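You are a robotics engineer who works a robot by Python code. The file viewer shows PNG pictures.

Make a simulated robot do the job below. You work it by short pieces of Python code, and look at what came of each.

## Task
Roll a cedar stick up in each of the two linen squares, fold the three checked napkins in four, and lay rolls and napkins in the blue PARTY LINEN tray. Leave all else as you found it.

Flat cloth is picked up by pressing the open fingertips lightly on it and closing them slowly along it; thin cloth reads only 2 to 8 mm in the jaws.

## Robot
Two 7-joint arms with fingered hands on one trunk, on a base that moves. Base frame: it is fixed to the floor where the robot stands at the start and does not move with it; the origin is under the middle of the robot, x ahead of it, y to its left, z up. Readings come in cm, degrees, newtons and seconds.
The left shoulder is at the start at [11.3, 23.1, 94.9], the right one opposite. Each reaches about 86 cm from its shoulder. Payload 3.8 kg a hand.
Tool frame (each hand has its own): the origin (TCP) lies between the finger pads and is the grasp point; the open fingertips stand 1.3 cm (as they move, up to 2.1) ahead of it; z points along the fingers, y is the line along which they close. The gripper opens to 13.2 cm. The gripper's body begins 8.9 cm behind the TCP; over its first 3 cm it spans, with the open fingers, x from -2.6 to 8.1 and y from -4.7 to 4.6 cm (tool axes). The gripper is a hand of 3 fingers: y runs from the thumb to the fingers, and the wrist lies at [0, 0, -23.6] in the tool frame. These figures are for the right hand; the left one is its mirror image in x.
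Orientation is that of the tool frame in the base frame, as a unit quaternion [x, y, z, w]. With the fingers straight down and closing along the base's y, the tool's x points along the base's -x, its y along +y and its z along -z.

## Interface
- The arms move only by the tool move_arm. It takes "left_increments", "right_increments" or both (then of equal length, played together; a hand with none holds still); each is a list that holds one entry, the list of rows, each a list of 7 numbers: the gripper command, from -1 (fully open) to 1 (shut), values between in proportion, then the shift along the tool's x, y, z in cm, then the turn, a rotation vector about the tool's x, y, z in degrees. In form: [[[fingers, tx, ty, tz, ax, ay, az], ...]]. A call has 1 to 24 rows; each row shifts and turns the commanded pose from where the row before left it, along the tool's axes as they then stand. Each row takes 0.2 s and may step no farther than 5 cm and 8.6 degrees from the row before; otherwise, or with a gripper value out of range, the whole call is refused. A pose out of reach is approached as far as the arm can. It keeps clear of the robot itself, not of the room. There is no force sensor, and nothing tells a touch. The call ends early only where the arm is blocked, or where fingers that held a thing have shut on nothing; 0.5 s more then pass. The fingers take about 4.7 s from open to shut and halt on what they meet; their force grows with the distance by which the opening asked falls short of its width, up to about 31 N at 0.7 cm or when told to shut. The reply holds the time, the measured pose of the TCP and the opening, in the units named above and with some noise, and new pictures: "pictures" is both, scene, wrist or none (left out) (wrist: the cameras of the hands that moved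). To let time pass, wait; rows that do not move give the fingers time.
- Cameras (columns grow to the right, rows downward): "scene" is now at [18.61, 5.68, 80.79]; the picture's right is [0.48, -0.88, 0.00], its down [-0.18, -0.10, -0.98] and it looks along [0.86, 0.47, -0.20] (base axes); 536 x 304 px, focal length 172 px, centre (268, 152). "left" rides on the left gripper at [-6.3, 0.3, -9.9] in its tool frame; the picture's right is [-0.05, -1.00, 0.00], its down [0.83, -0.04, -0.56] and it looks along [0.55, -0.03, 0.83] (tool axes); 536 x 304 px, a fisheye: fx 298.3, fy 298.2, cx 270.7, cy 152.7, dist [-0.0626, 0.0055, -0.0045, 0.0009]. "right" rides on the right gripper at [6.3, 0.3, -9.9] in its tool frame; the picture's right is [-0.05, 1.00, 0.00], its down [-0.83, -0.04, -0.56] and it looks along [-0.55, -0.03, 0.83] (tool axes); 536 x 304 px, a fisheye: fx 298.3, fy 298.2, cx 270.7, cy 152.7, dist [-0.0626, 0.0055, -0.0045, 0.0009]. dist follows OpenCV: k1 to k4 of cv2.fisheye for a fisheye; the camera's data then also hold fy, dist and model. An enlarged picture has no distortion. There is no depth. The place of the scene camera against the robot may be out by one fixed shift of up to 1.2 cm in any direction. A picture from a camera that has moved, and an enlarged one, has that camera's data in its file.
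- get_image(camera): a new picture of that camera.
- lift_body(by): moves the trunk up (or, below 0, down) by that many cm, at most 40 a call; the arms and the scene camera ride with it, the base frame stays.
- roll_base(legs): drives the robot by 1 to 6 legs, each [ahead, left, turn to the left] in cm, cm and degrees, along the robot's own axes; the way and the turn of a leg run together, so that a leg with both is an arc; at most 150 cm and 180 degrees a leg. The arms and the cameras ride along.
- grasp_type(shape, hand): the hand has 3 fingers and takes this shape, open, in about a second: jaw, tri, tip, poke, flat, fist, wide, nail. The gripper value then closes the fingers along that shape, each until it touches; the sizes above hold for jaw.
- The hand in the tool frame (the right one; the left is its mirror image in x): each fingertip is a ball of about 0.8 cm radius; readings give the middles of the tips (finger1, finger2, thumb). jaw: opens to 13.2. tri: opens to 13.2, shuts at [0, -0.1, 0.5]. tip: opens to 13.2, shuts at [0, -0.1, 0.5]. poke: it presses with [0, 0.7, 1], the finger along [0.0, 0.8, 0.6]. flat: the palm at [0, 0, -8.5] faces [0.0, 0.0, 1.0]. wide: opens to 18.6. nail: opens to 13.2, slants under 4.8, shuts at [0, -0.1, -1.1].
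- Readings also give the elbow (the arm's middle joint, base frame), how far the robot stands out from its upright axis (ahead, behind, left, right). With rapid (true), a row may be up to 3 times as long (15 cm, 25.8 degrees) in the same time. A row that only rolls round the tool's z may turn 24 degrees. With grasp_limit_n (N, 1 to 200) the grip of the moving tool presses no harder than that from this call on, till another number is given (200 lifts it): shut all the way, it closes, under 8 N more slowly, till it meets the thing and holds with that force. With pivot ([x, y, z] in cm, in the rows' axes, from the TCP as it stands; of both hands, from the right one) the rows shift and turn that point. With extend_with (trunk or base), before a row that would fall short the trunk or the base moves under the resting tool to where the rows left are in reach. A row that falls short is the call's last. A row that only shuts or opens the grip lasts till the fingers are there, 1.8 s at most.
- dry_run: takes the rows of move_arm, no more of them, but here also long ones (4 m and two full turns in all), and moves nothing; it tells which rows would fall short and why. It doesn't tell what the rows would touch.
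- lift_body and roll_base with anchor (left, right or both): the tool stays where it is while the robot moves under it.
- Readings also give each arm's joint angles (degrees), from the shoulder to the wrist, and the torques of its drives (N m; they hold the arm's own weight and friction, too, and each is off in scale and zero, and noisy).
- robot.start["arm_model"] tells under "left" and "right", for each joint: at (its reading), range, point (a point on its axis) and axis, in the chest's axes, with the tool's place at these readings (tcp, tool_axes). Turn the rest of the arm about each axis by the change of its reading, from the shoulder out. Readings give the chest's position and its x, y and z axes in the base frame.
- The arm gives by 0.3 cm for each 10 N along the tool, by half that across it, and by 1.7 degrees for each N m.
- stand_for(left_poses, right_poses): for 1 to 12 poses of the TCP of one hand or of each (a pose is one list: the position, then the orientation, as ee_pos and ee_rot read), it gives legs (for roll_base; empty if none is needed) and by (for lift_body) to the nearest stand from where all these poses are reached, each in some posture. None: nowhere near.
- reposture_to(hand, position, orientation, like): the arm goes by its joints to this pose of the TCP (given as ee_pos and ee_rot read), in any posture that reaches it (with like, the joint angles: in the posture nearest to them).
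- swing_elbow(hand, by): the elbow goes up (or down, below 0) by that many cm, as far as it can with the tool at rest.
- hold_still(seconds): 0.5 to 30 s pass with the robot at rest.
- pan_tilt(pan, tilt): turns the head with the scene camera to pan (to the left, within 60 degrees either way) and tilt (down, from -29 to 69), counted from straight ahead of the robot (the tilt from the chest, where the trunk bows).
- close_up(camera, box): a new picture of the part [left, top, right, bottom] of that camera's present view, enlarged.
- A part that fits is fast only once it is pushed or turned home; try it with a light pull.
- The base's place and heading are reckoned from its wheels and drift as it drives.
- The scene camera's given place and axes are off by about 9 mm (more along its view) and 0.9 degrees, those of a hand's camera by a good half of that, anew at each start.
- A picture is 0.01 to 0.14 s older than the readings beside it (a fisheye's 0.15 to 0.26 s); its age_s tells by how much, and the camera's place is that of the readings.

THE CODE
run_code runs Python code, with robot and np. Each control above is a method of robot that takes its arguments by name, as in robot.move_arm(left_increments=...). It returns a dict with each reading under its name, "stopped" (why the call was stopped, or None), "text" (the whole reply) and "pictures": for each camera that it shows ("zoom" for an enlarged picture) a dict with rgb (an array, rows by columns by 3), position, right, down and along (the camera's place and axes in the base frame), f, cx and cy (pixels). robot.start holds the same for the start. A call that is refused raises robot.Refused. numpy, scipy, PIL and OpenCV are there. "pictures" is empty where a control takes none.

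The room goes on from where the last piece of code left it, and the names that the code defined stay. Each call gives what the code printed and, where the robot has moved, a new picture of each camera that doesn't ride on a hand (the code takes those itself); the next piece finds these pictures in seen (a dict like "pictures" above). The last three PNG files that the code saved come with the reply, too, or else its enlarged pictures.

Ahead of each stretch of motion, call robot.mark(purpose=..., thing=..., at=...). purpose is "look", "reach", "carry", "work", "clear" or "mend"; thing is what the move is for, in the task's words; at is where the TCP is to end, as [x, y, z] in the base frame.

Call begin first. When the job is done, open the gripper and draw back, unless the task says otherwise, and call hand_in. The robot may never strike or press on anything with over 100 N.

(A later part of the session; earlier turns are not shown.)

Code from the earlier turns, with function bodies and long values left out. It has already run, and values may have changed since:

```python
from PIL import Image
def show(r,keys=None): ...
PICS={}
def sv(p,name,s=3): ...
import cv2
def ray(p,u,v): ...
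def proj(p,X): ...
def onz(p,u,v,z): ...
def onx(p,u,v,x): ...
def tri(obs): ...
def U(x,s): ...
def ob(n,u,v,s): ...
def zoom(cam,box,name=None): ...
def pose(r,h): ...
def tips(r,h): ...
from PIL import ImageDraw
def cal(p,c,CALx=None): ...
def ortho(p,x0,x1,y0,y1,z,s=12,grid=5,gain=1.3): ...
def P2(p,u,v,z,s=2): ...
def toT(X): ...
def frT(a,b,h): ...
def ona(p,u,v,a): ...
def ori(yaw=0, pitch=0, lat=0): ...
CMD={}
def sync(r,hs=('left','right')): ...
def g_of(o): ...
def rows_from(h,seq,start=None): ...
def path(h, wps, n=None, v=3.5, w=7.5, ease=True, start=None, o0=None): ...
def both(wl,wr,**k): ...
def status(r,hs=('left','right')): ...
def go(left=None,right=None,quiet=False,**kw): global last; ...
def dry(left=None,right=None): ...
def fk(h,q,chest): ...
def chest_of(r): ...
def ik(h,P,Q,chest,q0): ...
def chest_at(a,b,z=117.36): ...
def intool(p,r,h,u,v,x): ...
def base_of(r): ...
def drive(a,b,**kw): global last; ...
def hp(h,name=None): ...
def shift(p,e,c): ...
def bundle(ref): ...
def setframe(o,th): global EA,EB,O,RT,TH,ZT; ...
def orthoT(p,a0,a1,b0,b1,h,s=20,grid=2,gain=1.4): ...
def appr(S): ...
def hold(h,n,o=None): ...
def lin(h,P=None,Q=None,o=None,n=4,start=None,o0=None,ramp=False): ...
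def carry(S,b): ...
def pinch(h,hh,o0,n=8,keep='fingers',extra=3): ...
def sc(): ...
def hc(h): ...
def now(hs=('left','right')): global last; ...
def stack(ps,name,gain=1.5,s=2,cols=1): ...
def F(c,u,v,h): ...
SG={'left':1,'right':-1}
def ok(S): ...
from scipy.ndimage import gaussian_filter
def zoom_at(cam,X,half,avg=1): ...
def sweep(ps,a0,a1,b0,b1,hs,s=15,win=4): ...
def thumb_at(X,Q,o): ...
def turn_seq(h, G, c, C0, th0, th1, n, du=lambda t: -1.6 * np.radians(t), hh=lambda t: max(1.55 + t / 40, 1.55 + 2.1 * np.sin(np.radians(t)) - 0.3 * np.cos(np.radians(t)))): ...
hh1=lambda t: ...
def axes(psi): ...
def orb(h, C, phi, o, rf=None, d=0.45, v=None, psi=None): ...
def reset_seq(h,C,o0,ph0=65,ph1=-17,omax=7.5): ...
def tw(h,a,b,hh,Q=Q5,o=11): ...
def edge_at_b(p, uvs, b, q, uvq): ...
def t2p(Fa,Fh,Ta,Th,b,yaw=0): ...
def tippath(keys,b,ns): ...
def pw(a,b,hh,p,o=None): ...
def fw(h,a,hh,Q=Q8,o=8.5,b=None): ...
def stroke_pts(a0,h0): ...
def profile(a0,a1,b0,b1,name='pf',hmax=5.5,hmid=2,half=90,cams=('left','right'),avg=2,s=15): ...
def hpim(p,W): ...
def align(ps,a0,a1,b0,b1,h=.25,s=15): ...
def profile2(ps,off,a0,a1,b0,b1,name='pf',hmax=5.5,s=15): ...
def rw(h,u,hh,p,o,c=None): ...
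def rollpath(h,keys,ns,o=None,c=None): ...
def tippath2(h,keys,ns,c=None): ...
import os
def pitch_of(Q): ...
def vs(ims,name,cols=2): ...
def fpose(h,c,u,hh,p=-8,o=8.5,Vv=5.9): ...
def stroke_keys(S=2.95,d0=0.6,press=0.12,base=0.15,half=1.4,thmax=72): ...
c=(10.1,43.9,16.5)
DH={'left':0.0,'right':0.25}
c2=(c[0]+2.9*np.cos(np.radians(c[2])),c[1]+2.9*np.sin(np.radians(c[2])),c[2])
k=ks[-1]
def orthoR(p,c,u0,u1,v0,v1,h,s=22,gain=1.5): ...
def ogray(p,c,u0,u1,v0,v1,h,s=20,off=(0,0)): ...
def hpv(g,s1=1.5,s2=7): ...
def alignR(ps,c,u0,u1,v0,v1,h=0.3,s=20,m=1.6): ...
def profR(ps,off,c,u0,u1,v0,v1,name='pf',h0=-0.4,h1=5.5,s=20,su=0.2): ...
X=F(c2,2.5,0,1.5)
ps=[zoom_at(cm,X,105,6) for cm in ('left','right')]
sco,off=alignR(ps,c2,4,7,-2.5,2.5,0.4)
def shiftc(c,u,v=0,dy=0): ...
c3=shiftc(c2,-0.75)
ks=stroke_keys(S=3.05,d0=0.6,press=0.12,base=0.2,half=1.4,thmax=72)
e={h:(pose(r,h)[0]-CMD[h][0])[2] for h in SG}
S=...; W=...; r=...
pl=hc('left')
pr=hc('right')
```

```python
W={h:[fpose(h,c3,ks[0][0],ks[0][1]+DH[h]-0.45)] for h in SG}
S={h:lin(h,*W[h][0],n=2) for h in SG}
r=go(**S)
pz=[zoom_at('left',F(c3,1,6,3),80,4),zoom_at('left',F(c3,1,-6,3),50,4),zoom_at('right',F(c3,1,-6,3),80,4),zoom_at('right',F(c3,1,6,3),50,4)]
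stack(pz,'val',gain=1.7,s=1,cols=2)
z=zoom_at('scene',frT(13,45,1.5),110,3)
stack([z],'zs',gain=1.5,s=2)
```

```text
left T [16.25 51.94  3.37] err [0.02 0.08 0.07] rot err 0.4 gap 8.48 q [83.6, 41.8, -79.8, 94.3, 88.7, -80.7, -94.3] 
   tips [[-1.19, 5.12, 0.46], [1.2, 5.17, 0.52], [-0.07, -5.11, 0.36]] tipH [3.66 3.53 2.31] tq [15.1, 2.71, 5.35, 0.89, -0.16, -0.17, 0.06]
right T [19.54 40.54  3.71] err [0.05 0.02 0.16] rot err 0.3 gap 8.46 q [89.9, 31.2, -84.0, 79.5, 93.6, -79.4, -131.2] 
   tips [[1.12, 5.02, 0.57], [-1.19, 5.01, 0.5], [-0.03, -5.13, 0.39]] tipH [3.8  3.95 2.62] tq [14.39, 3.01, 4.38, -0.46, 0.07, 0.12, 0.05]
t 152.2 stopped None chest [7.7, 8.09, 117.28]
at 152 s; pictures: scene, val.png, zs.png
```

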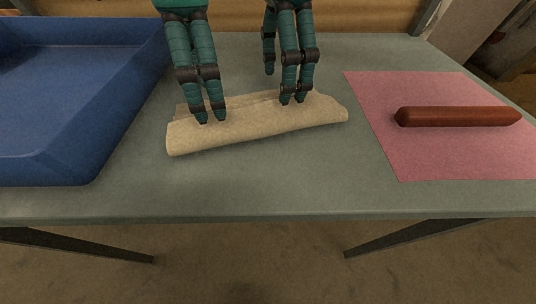

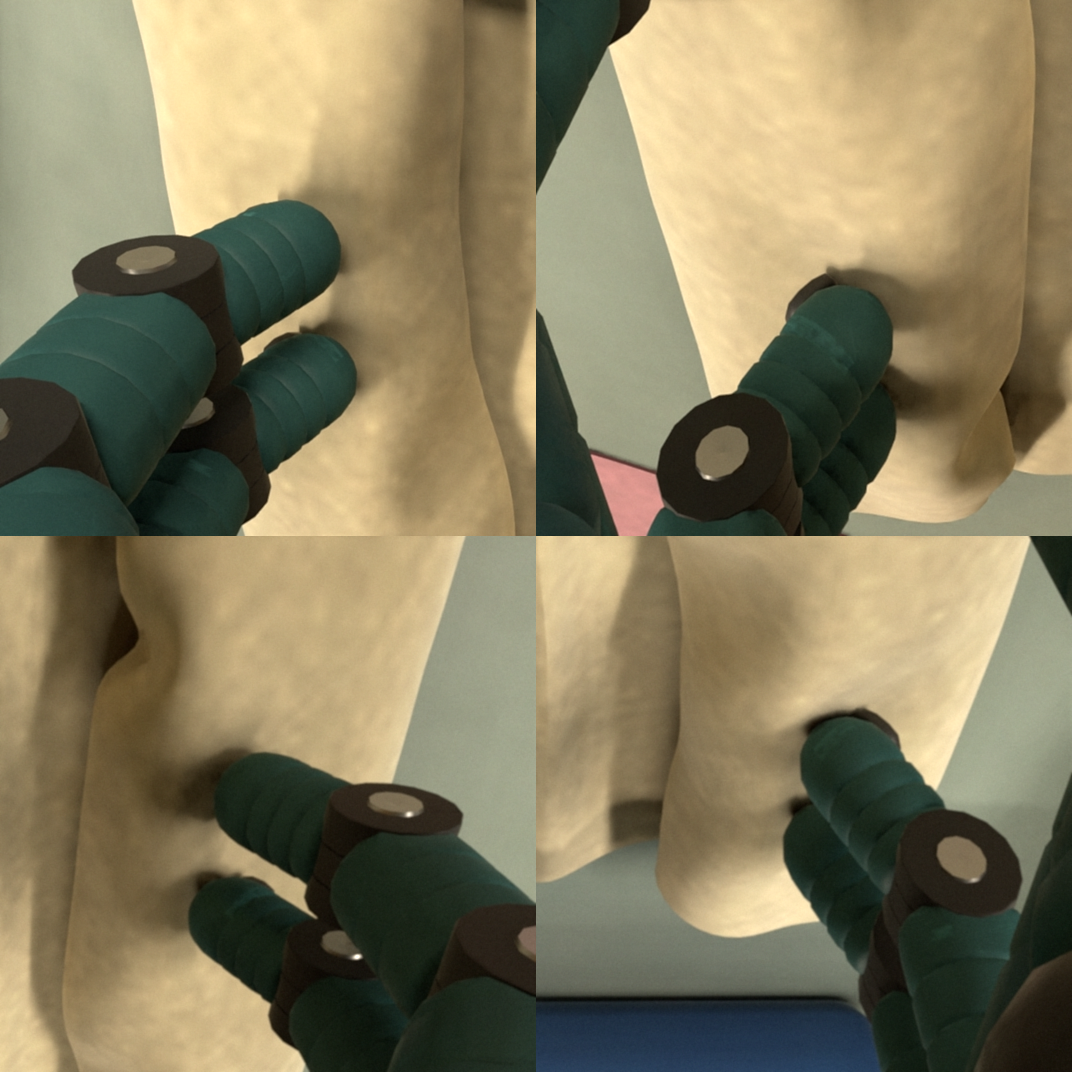

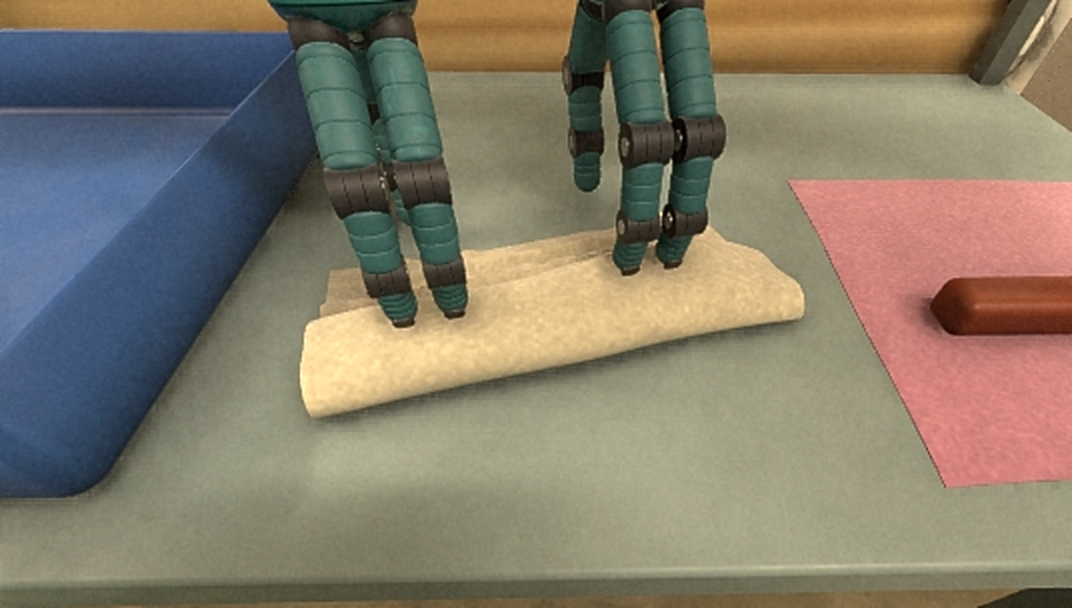

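```python
DD={'left':-0.42,'right':-0.15}
W={h:[fpose(h,c3,k[0],k[1]+DD[h],k[2]) for k in ks[1:4]] for h in SG}
S=both(W['left'],W['right'],v=0.6)
r=go(**S)
pl=hc('left'); pr=hc('right')
stack([pl,pr],'hands',gain=1.4,s=2)
z=zoom_at('scene',frT(13,45,1.5),110,3)
stack([z],'zs',gain=1.5,s=2)
```

```text
left T [18.06 52.5   3.63] err [-0.    0.09  0.11] rot err 0.3 gap 8.4 q [84.0, 42.3, -79.8, 93.5, 86.5, -79.8, -95.1] 
   tips [[-1.15, 4.97, 0.52], [1.24, 5.04, 0.48], [-0.07, -5.11, 0.36]] tipH [3.57 3.57 2.83] tq [14.89, 2.6, 4.75, 1.09, -0.37, -0.09, 0.17]
right T [21.37 41.07  3.75] err [ 0.06  0.01 -0.04] rot err 0.4 gap 8.38 q [91.2, 30.1, -85.3, 77.5, 92.1, -77.4, -131.4] 
   tips [[1.17, 4.93, 0.58], [-1.19, 5.01, 0.5], [-0.03, -5.13, 0.39]] tipH [3.56 3.69 2.94] tq [17.46, 4.6, 5.89, -0.15, 0.0, 0.05, 0.1]
t 153.8 stopped None chest [7.7, 8.09, 117.3]
at 154 s; pictures: scene, hands.png, zs.png
```

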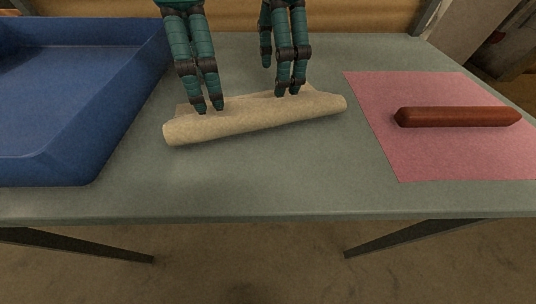

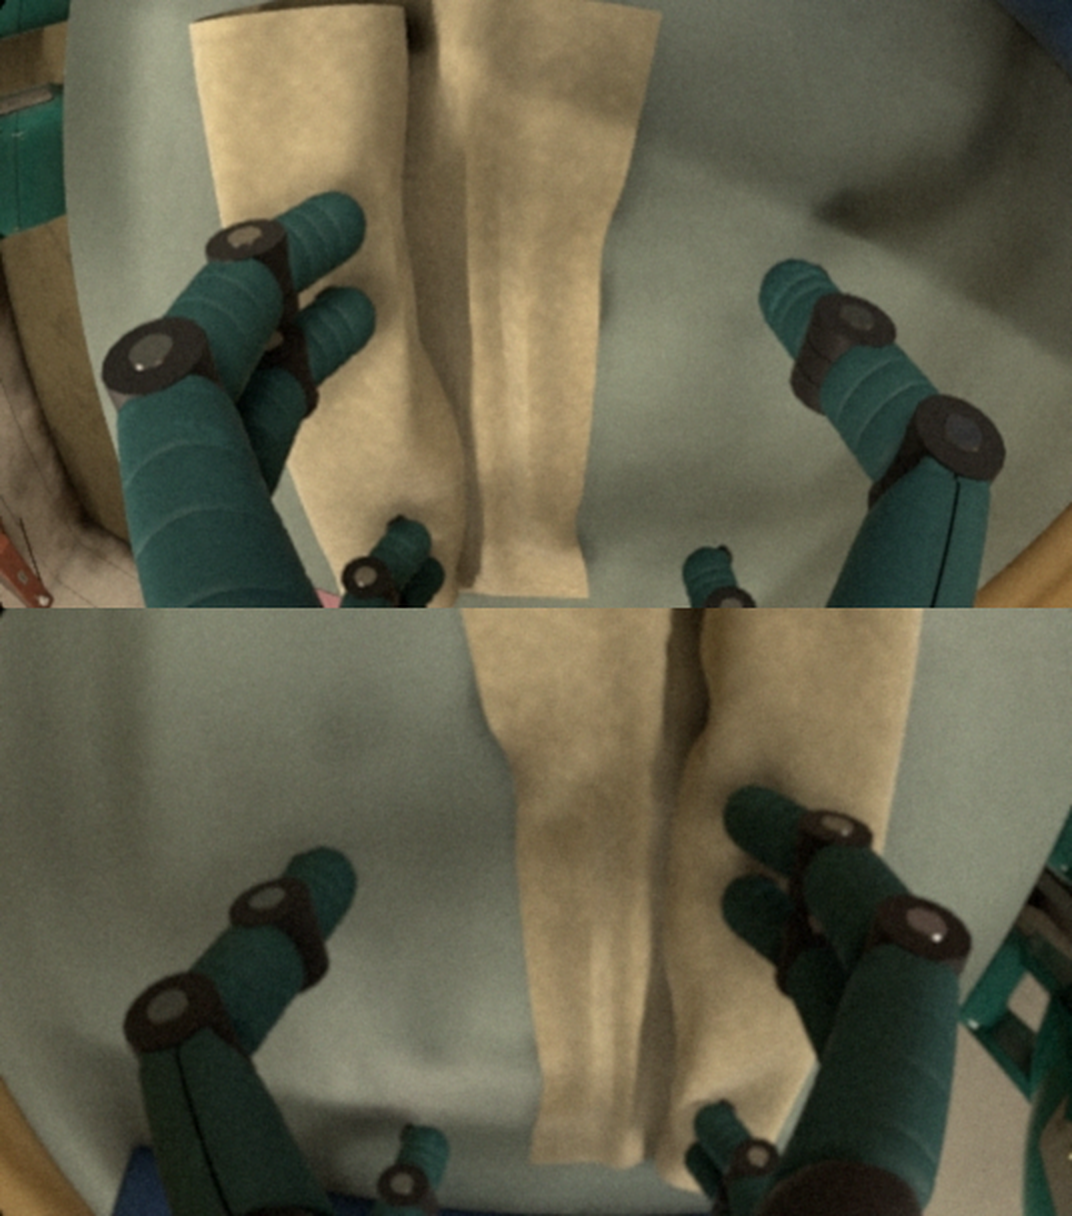

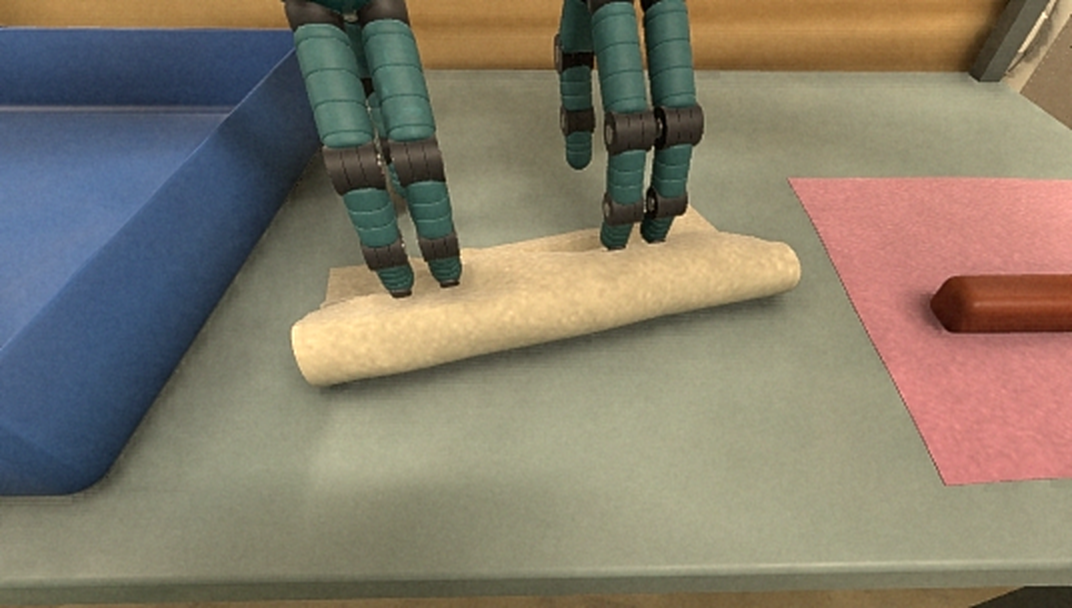

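```python
DD={'left':-0.42,'right':-0.4}
W={h:[fpose(h,c3,k[0],k[1]+DD[h],k[2]) for k in ks[4:]] for h in SG}
S=both(W['left'],W['right'],v=0.6)
r=go(**S)
pl=hc('left'); pr=hc('right')
stack([pl,pr],'hands',gain=1.4,s=2)
z=zoom_at('scene',frT(15,45,1.5),110,3)
stack([z],'zs',gain=1.5,s=2)
```

```text
left T [19.7  53.    2.74] err [-0.02  0.1  -0.05] rot err 0.4 gap 8.48 q [83.4, 42.2, -80.4, 92.1, 83.5, -78.0, -96.0] 
   tips [[-1.15, 4.97, 0.52], [1.2, 5.04, 0.6], [-0.07, -5.11, 0.36]] tipH [2.43 2.32 2.18] tq [16.61, 3.0, 6.2, 1.08, -0.07, -0.15, 0.1]
right T [23.05 41.54  2.79] err [ 0.07 -0.01 -0.02] rot err 0.3 gap 8.42 q [90.9, 28.3, -85.9, 74.4, 89.6, -75.5, -132.1] 
   tips [[1.22, 5.06, 0.56], [-1.19, 5.01, 0.5], [-0.03, -5.13, 0.39]] tipH [2.42 2.49 2.2 ] tq [16.93, 3.92, 5.73, -0.68, -0.05, 0.06, 0.11]
t 155.8 stopped None chest [7.71, 8.08, 117.31]
at 156 s; pictures: scene, hands.png, zs.png
```

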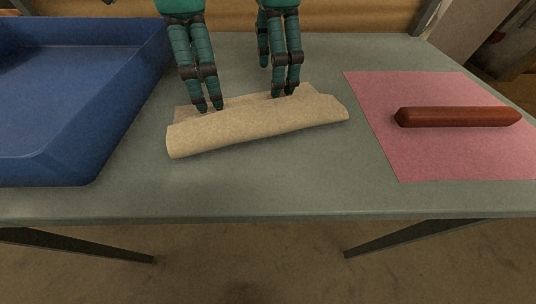

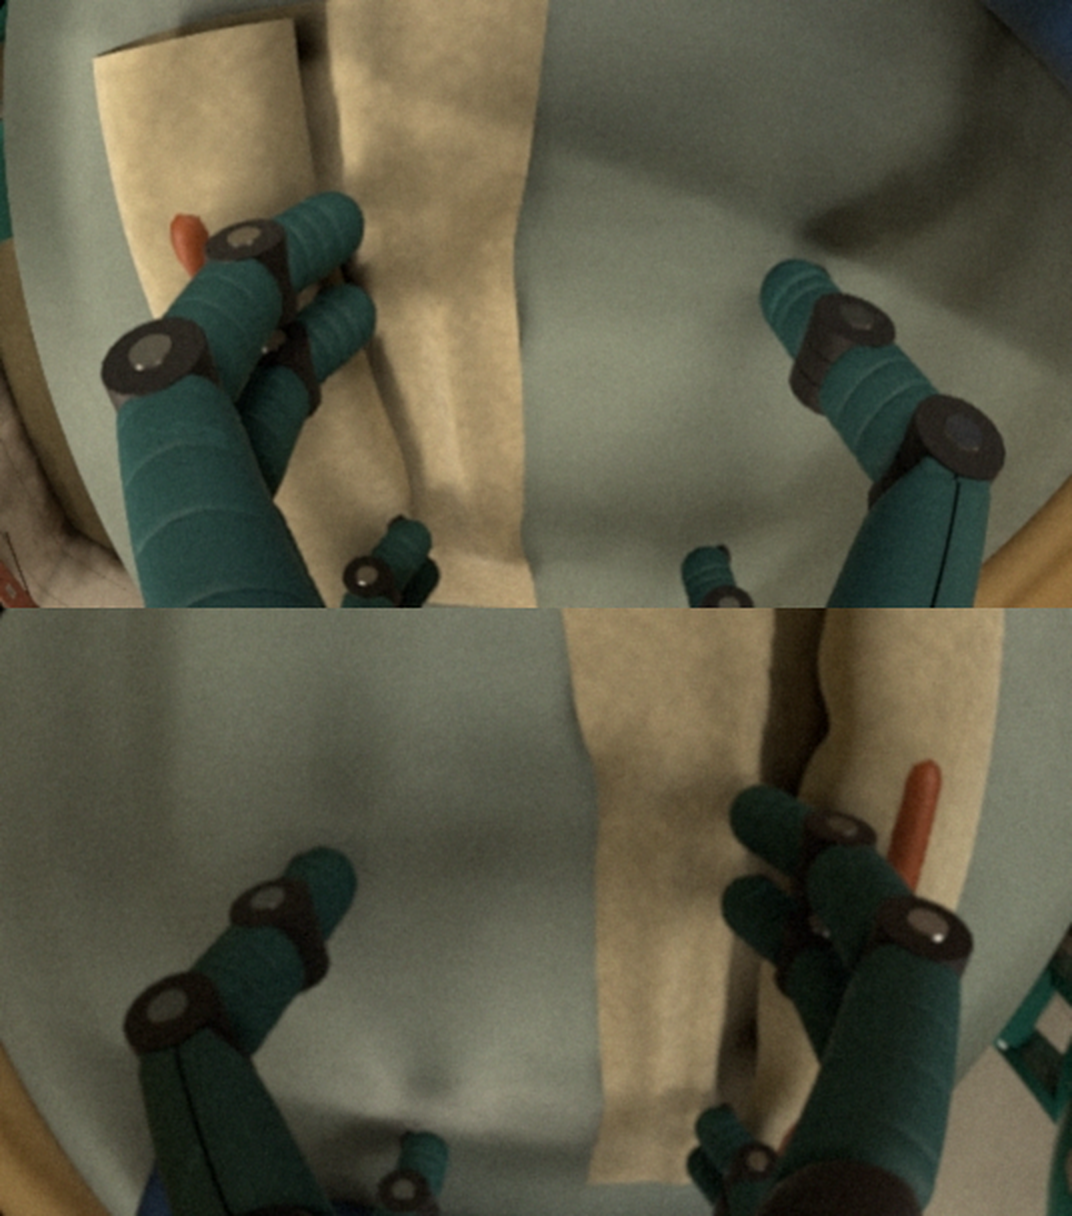

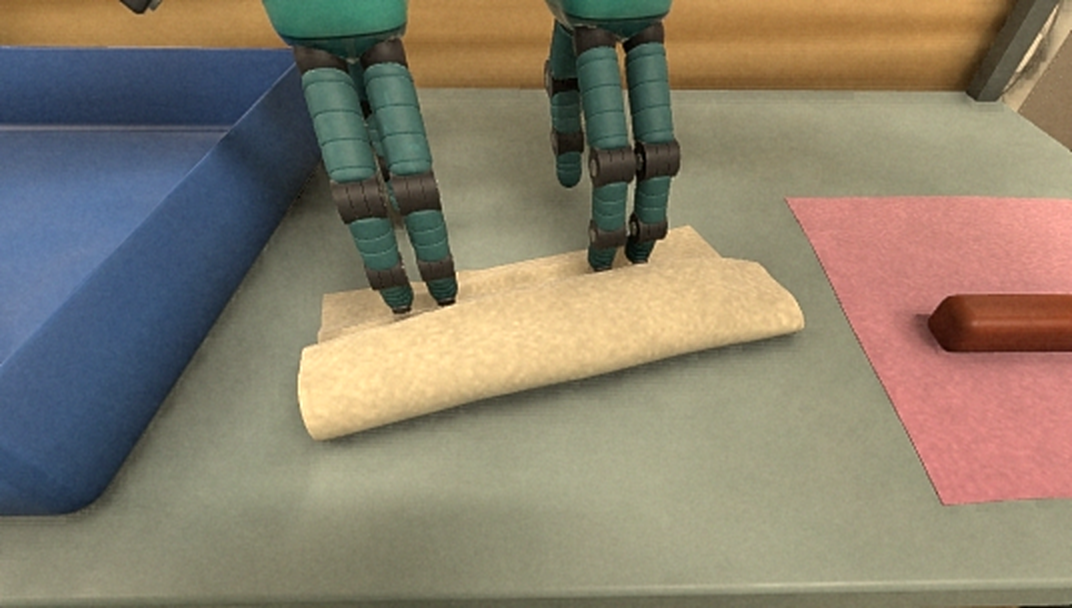

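```python
pl0,pr0=pl,pr
pl=hc('left'); pr=hc('right')
vs([orthoR(p,c3,-6,12,-15,15,2.7) for p in (pl0,pr0,pl,pr)],'ort')
stack([pl,pr],'hands',gain=1.4,s=2)
```

```text
at 156 s; pictures: ort.png, hands.png
```

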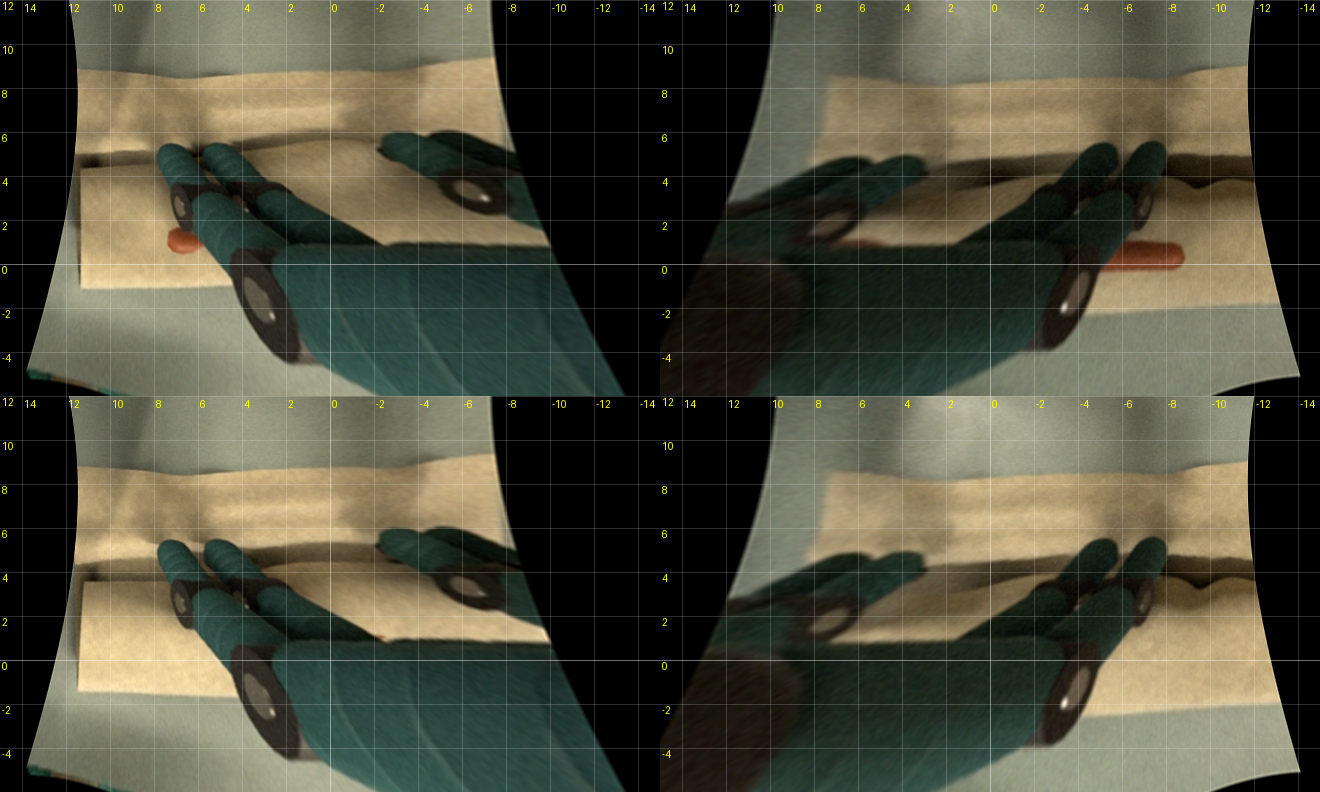

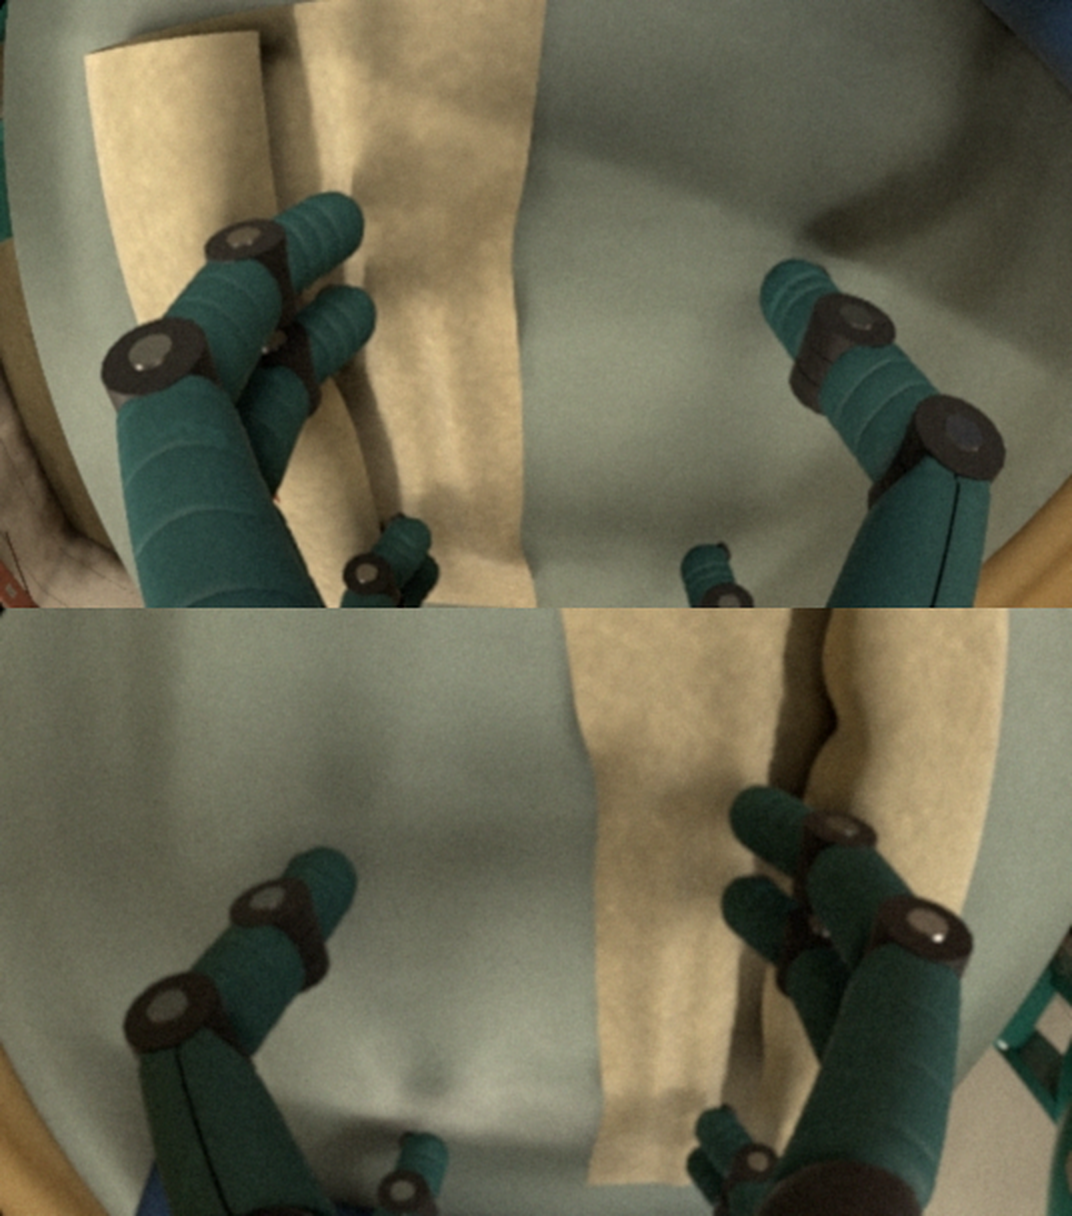

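```python
z=[zoom_at('scene',frT(13.2,22.5,1.5),25,6),zoom_at('scene',frT(13.2,8,1.5),25,6)]
stack(z,'stk',gain=2.0,s=1,cols=2)
print([ (k) for k in PICS.keys()] if isinstance(PICS,dict) else len(PICS))
print(os.listdir('.'))
```

```text
['s0', 'left0', 'right0', 's1', 'rS', 'lS', 'sS', 'z1', 'z2', 'z3', 's2', 'r1', 's3', 'l2', 'r2', 'l3', 'r3', 's4', 'l4', 'r4']
['s3.png', 'now.json', 'ort.png', '.link', 'r.png', '.new', '.mark', 's.png', 'h.png', 'z0.png', '.shown', 's2.png', 'z3.png', 'stk.png', 's1.png', 'pf3.png', 'o1.png', 'l.png', 'z.png', 'cave.png', 'mid3.png', 'mid2.png', 'val.png', 'hands.png', 'pf2.png', 'printed.txt', 'left.png', 'pf.png', 'pics', 'mid.png', 'o.png', 'zs.png', 'right.png']
at 156 s; pictures: stk.png
```

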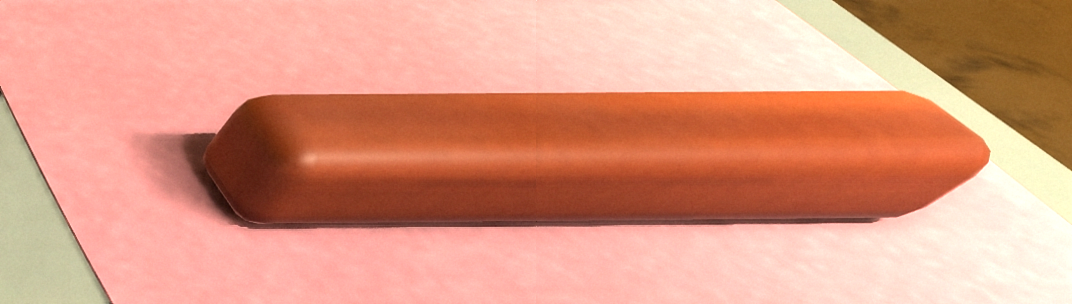

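```python
c4=shiftc(c3,0.2,-0.6); print(c4)
def gp(h,c,u,hh,p,o,Vv=5.9):
    # pose with the midpoint of the tips at (u,hh) in the roll frame
    Q=ori(c[2],p)
    X=F(c,u+(0.1 if h=='left' else 0.0),SG[h]*Vv,hh+(0.2 if h=='right' else 0))
    return (X-Q.apply([0,0,0.47]),Q,o)
robot.mark(purpose='reach',thing='beige linen roll',at=list(F(c4,0,0,2.4)))
W={h:[fpose(h,c3,4.3,4.6,-1,o=7.6),gp(h,c4,3.6,5.6,2,5.6),gp(h,c4,0,5.4,4,4.2)] for h in SG}
S=both(W['left'],W['right'],v=1.3)
print(len(S['left'])); ok(S)
r=go(**S)
X=F(c4,1.5,0,1.5)
ps=[zoom_at(cm,X,125,6) for cm in ('left','right')]
sco,off=alignR(ps,c4,4.5,7.5,-2.5,2.5,0.4); print(sco,off)
profR(ps,off,c4,-4,9,-2,2,name='pf3')
stack(ps,'mid3',gain=1.6,s=1,cols=2)
pl=hc('left'); pr=hc('right')
vs([orthoR(p,c4,-6,10,-15,15,2.7) for p in (pl,pr)],'ort')
```

```text
(12.523635583762603, 43.992144219133316, 16.5)
11
left T [10.85 49.74  5.77] err [-0.07  0.06 -0.1 ] rot err 0.2 gap 4.18 q [86.1, 43.9, -81.9, 117.1, 74.6, -80.3, -70.8] 
   tips [[-1.2, 2.71, 0.43], [1.12, 2.76, 0.49], [-0.05, -2.99, 0.39]] tipH [5.13 5.12 5.58] tq [15.31, 2.37, 5.84, 0.99, -0.06, -0.18, 0.04]
right T [14.14 38.31  5.99] err [-0.02 -0.03 -0.08] rot err 0.2 gap 4.16 q [92.5, 42.2, -87.5, 109.1, 80.1, -74.4, -108.8] 
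   tips [[1.16, 2.87, 0.5], [-1.22, 2.83, 0.53], [-0.01, -2.96, 0.46]] tipH [5.33 5.26 5.72] tq [15.1, 4.08, 6.29, -0.46, 0.02, -0.03, 0.01]
t 158.8 stopped None chest [7.75, 8.08, 117.26]
0.19853103160858154 (np.float64(0.6000000000000001), np.float64(0.04999999999999982))
at 159 s; pictures: scene, pf3.png, mid3.png, ort.png
```

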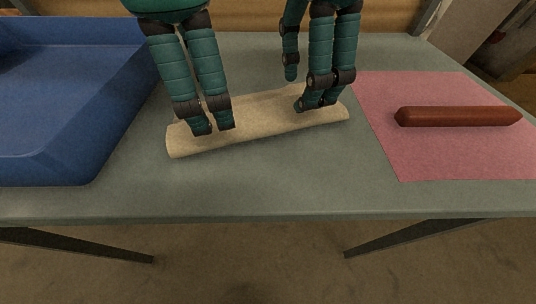

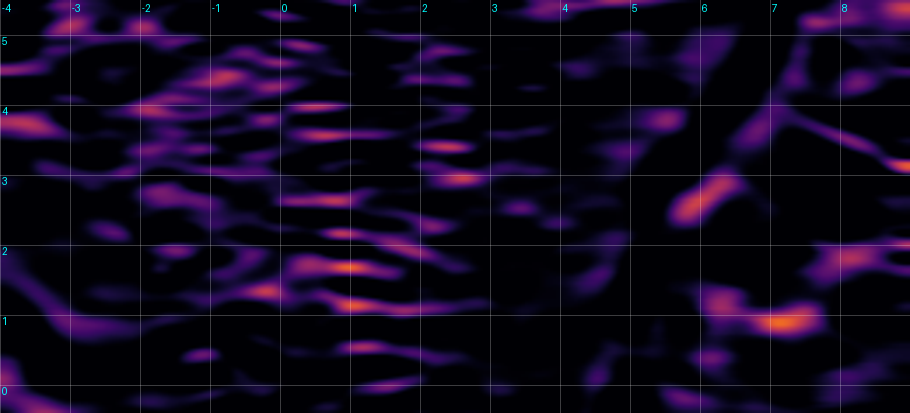

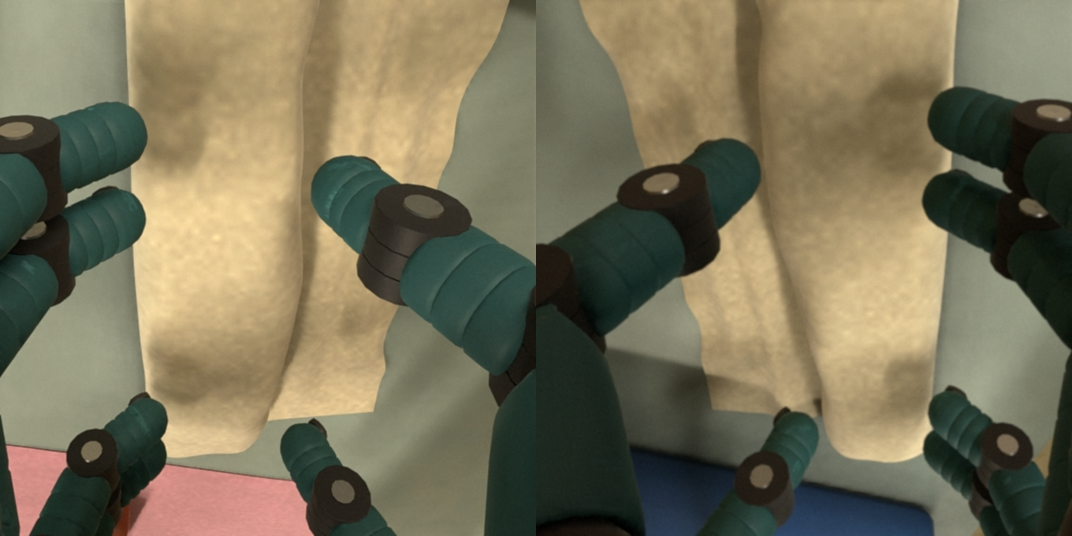

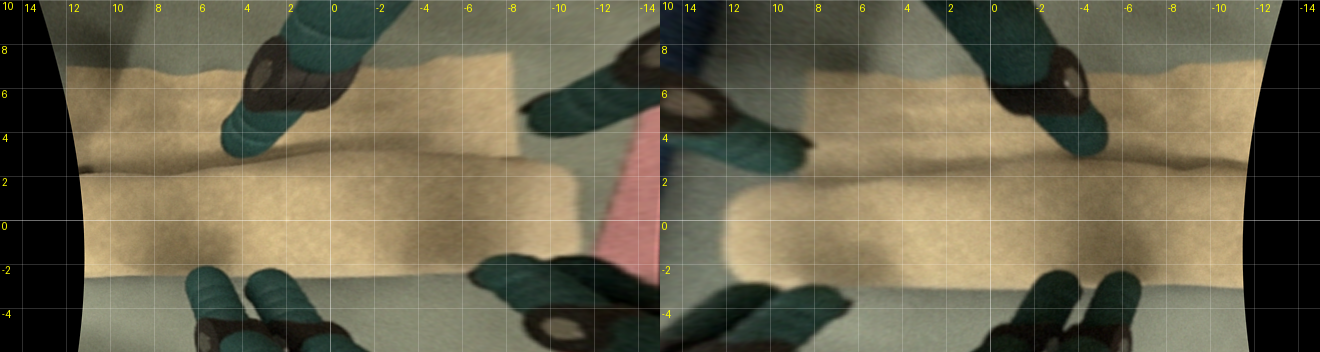

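```python
res=[]
hs_=np.arange(1.6,4.0,0.06)
As=[np.clip(hpv(ogray(ps[0],c4,-2,2,-2.5,2.5,hh)),-.03,.03) for hh in hs_]
for du in np.arange(-0.8,-0.1,0.05):
    M=[]
    for A,hh in zip(As,hs_):
        B=np.clip(hpv(ogray(ps[1],c4,-2,2,-2.5,2.5,hh,20,(du,0.8))),-.03,.03)
        M.append(gaussian_filter((A*B).mean(1),4)/np.sqrt(gaussian_filter((A*A).mean(1),4)*gaussian_filter((B*B).mean(1),4)))
    res.append((np.array(M).max(0).mean(),du))
print(np.round(res,2))
du=max(res)[1]
profR(ps,(du,0.8),c4,-4,9,-2.5,2.5,name='pf4');
```

```text
[[ 0.52 -0.8 ]
 [ 0.63 -0.75]
 [ 0.71 -0.7 ]
 [ 0.75 -0.65]
 [ 0.74 -0.6 ]
 [ 0.68 -0.55]
 [ 0.58 -0.5 ]
 [ 0.48 -0.45]
 [ 0.41 -0.4 ]
 [ 0.38 -0.35]
 [ 0.36 -0.3 ]
 [ 0.36 -0.25]
 [ 0.37 -0.2 ]
 [ 0.38 -0.15]]
at 159 s; pictures: pf4.png
```

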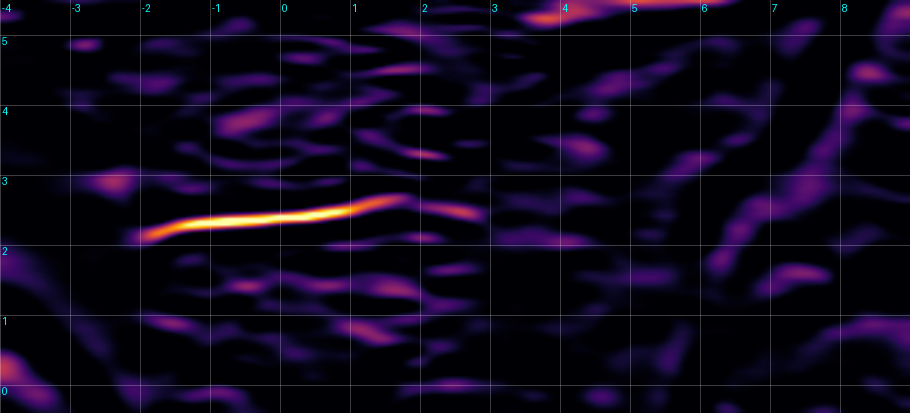

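```python
UO={'left':-0.4,'right':-0.8}
W={h:[gp(h,c4,UO[h],3.6,4,3.8),gp(h,c4,UO[h],1.8,4,3.8)] for h in SG}
S=both(W['left'],W['right'],v=0.9)
r=go(**S)
e={h:(pose(r,h)[0]-CMD[h][0])[2] for h in SG}; print(e)
if all(x<0.08 for x in e.values()):
    r=go(left=hold('left',2,0.0),right=hold('right',2,0.0),grasp_limit_n=12)
pl=hc('left'); pr=hc('right')
stack([pl,pr],'hands',gain=1.4,s=2)
```

```text
left T [10.5  49.66  2.18] err [-0.03  0.09 -0.09] rot err 0.2 gap 3.82 q [82.8, 42.0, -84.4, 115.2, 70.0, -78.1, -70.5] 
   tips [[-1.25, 2.77, 0.41], [1.17, 2.68, 0.47], [0.0, -2.83, 0.42]] tipH [1.56 1.56 1.95] tq [14.92, 2.55, 5.79, 1.6, -0.11, -0.13, 0.1]
right T [13.43 38.11  2.42] err [ 0.03 -0.   -0.05] rot err 0.3 gap 3.72 q [89.1, 40.8, -89.9, 108.9, 74.9, -72.2, -106.9] 
   tips [[1.13, 2.67, 0.46], [-1.12, 2.77, 0.53], [0.03, -2.79, 0.41]] tipH [1.79 1.67 2.21] tq [14.42, 3.48, 5.74, 0.1, -0.1, 0.07, 0.0]
t 160.7 stopped None chest [7.75, 8.09, 117.26]
{'left': np.float64(-0.08885510362212301), 'right': np.float64(-0.04885510362211676)}
left T [10.45 49.64  2.25] err [-0.07  0.08 -0.02] rot err 0.3 gap 2.32 q [82.9, 42.0, -84.4, 115.2, 70.1, -78.1, -70.6] 
   tips [[-1.21, 1.77, 0.68], [1.2, 1.75, 0.61], [-0.01, -2.59, 0.52]] tipH [1.43 1.55 1.91] tq [14.53, 3.13, 5.53, 1.03, -0.4, -0.21, 0.1]
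right T [13.43 38.11  2.45] err [ 0.03 -0.   -0.02] rot err 0.3 gap 2.52 q [89.2, 40.9, -89.9, 108.9, 74.9, -72.2, -106.8] 
   tips [[1.28, 1.94, 0.62], [-1.2, 1.91, 0.52], [-0.06, -2.56, 0.53]] tipH [1.72 1.77 2.1 ] tq [14.37, 4.14, 5.57, 0.86, 0.04, 0.01, 0.02]
t 162.7 stopped None chest [7.74, 8.09, 117.26]
at 163 s; pictures: scene, hands.png
```

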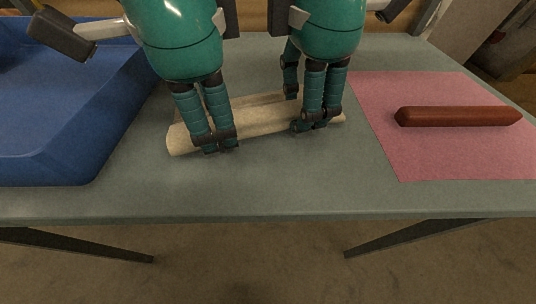

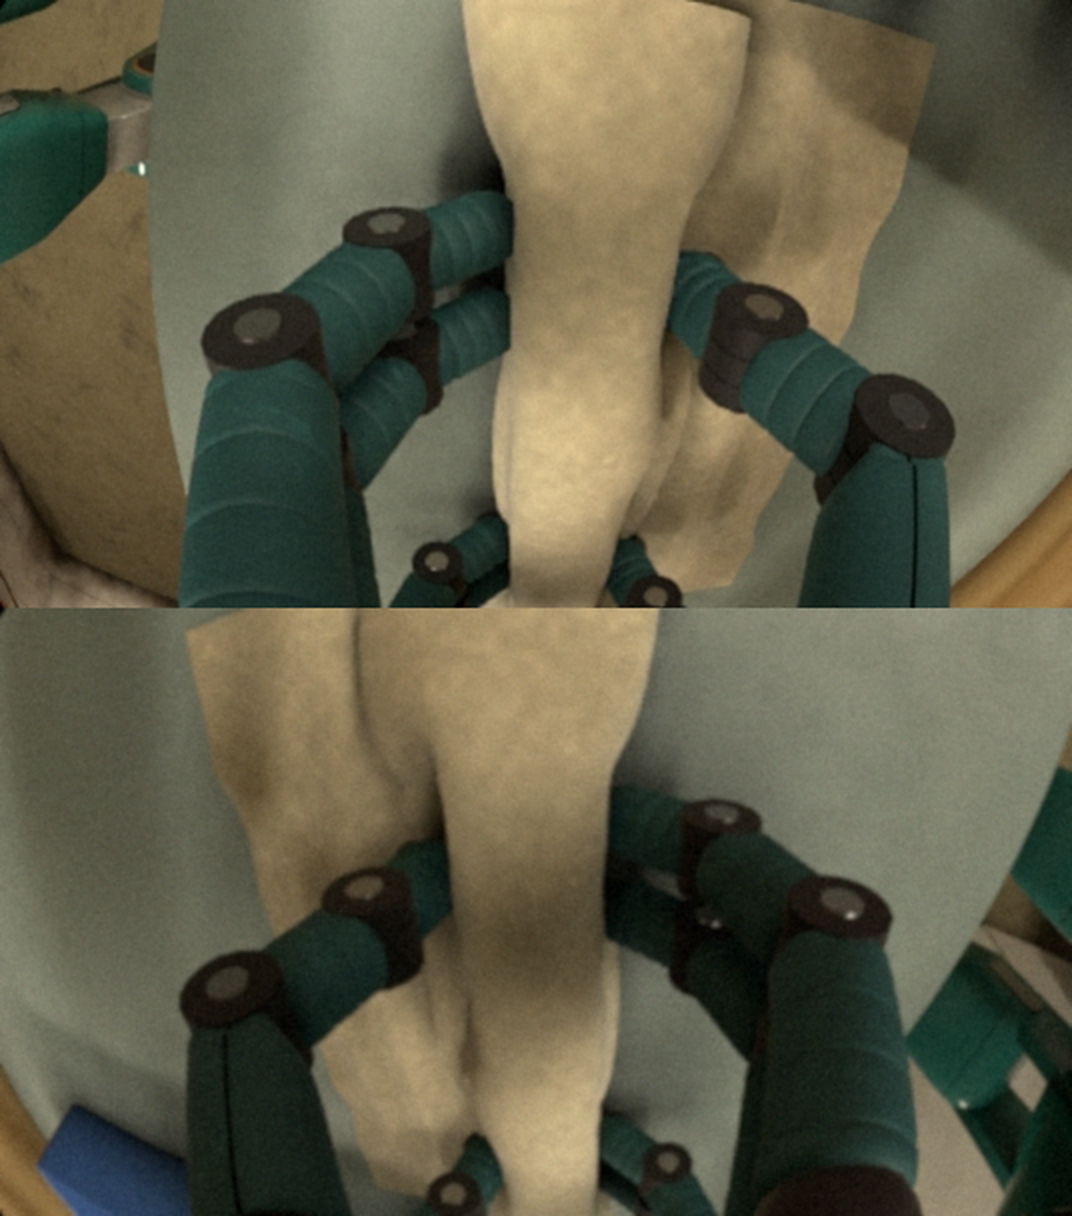

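```python
robot.mark(purpose='work',thing='beige linen roll',at=list(F(c4,0,0,6.7)))
W={h:[gp(h,c4,UO[h]+0.2,3.6,-6,0),gp(h,c4,UO[h]+0.6,6.3,-25,0)] for h in SG}
S=both(W['left'],W['right'],v=0.9,w=5)
print(len(S['left'])); ok(S)
r=go(**S)
pl=hc('left'); pr=hc('right')
stack([pl,pr],'hands',gain=1.4,s=2)
z=zoom_at('scene',frT(13,45,4),110,3)
stack([z],'zs',gain=1.5,s=2)
```

```text
8
left T [11.26 49.79  6.67] err [-0.07  0.06 -0.06] rot err 0.4 gap 2.32 q [84.3, 37.5, -76.5, 88.9, 104.0, -90.8, -96.3] 
   tips [[-1.21, 1.77, 0.68], [1.2, 1.75, 0.61], [-0.01, -2.59, 0.52]] tipH [6.91 6.69 5.15] tq [16.66, 3.22, 5.85, 1.11, -0.01, -0.08, 0.21]
right T [14.24 38.27  6.84] err [ 0.03 -0.01 -0.09] rot err 0.2 gap 2.48 q [89.8, 34.3, -82.7, 79.4, 109.1, -88.7, -135.4] 
   tips [[1.28, 1.94, 0.62], [-1.2, 1.88, 0.61], [-0.06, -2.56, 0.53]] tipH [6.91 7.19 5.33] tq [17.02, 4.12, 6.1, 0.7, 0.65, -0.17, 0.02]
t 164.7 stopped None chest [7.74, 8.09, 117.28]
at 165 s; pictures: scene, hands.png, zs.png
```

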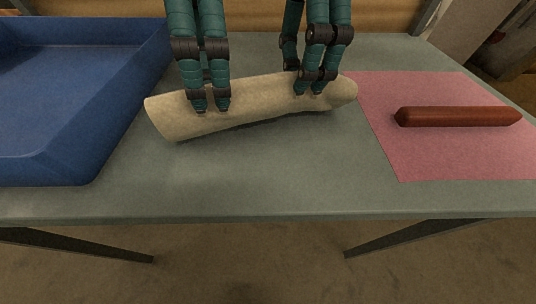

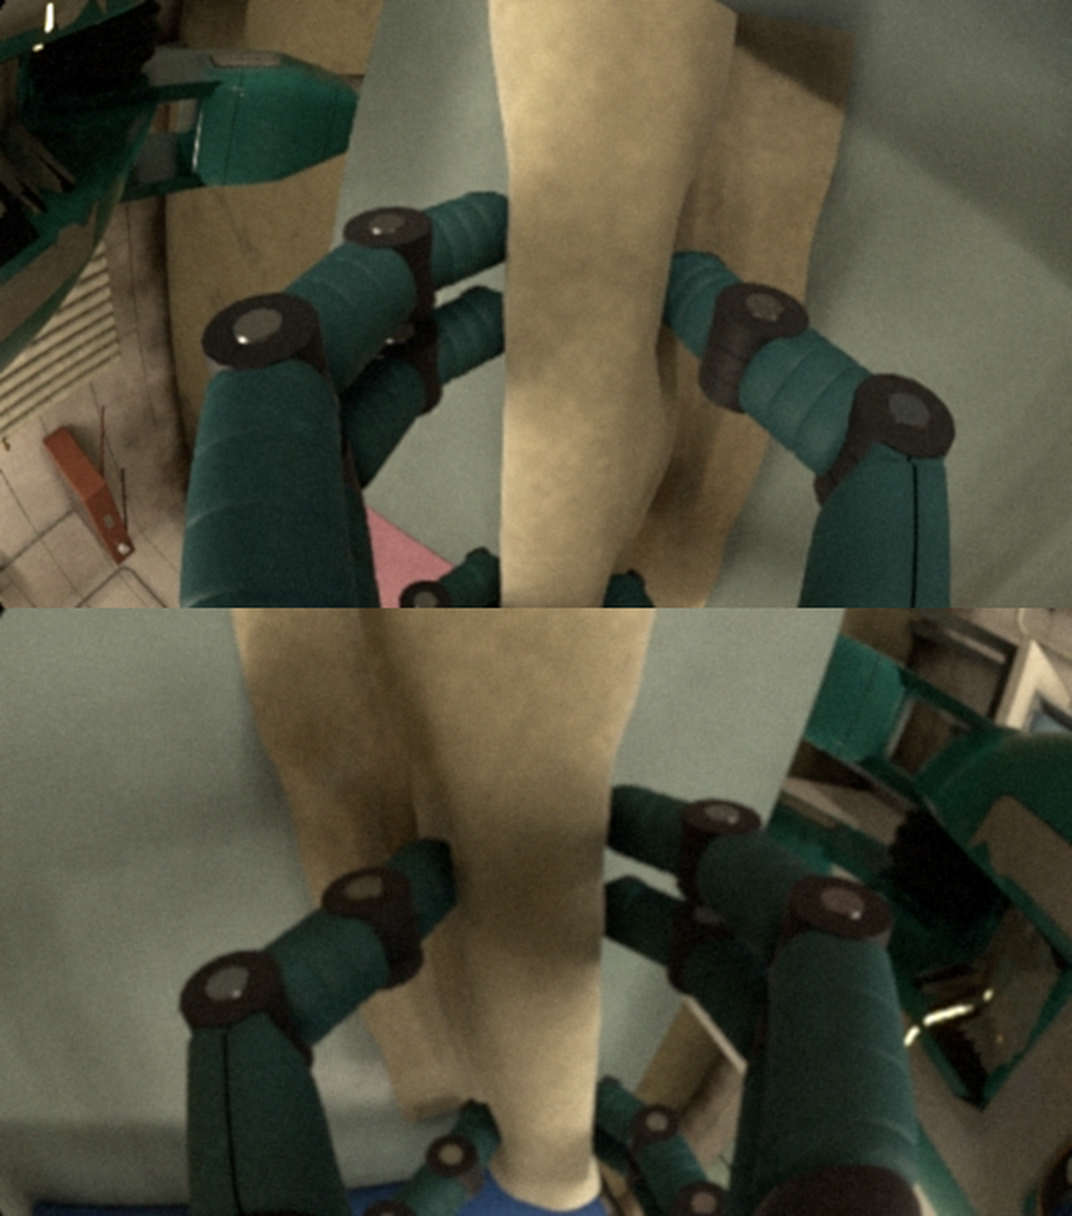

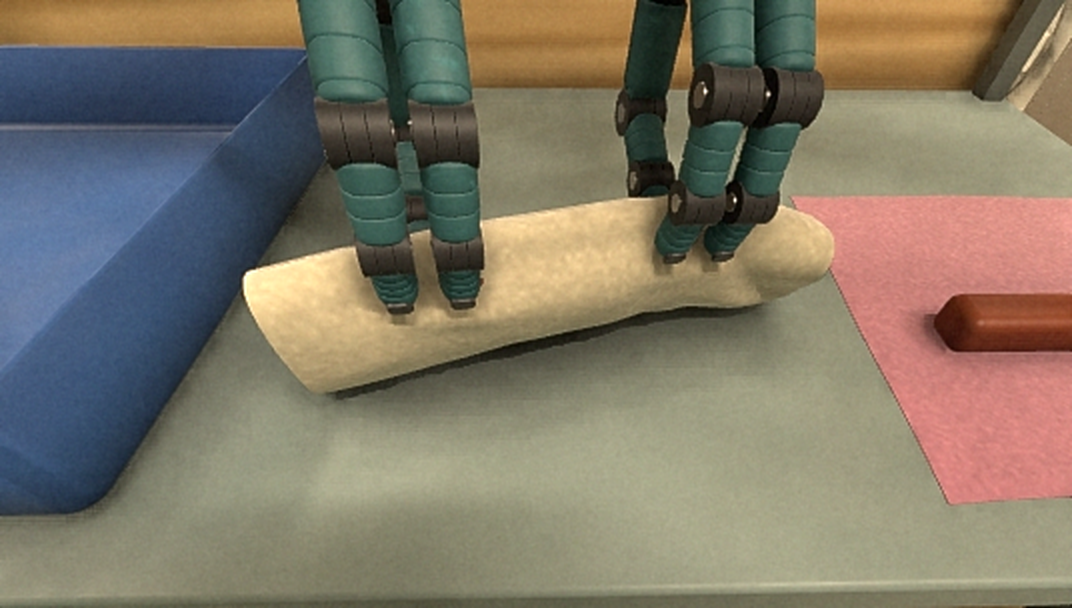

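```python
pz=[zoom_at('left',F(c4,2,10.5,2),70,4),zoom_at('left',F(c4,1.5,-1,2),70,4),zoom_at('right',F(c4,1.5,-9.5,2),70,4),zoom_at('right',F(c4,1.5,2,2),70,4)]
stack(pz,'val',gain=2.1,s=1,cols=2)
vs([orthoR(p,c4,-6,10,-15,15,0.3,gain=1.9) for p in (pl,pr)],'ort')
def toR(c,X):
    d=np.array(X)-F(c,0,0,0); return np.array([d@(F(c,1,0,0)-F(c,0,0,0)),d@(F(c,0,1,0)-F(c,0,0,0)),d[2]])
print(toR(c4,pl['position']),toR(c4,pr['position']))
```

```text
[ 3.77 10.94 16.72] [  4.03 -13.9   16.04]
at 165 s; pictures: val.png, ort.png
```

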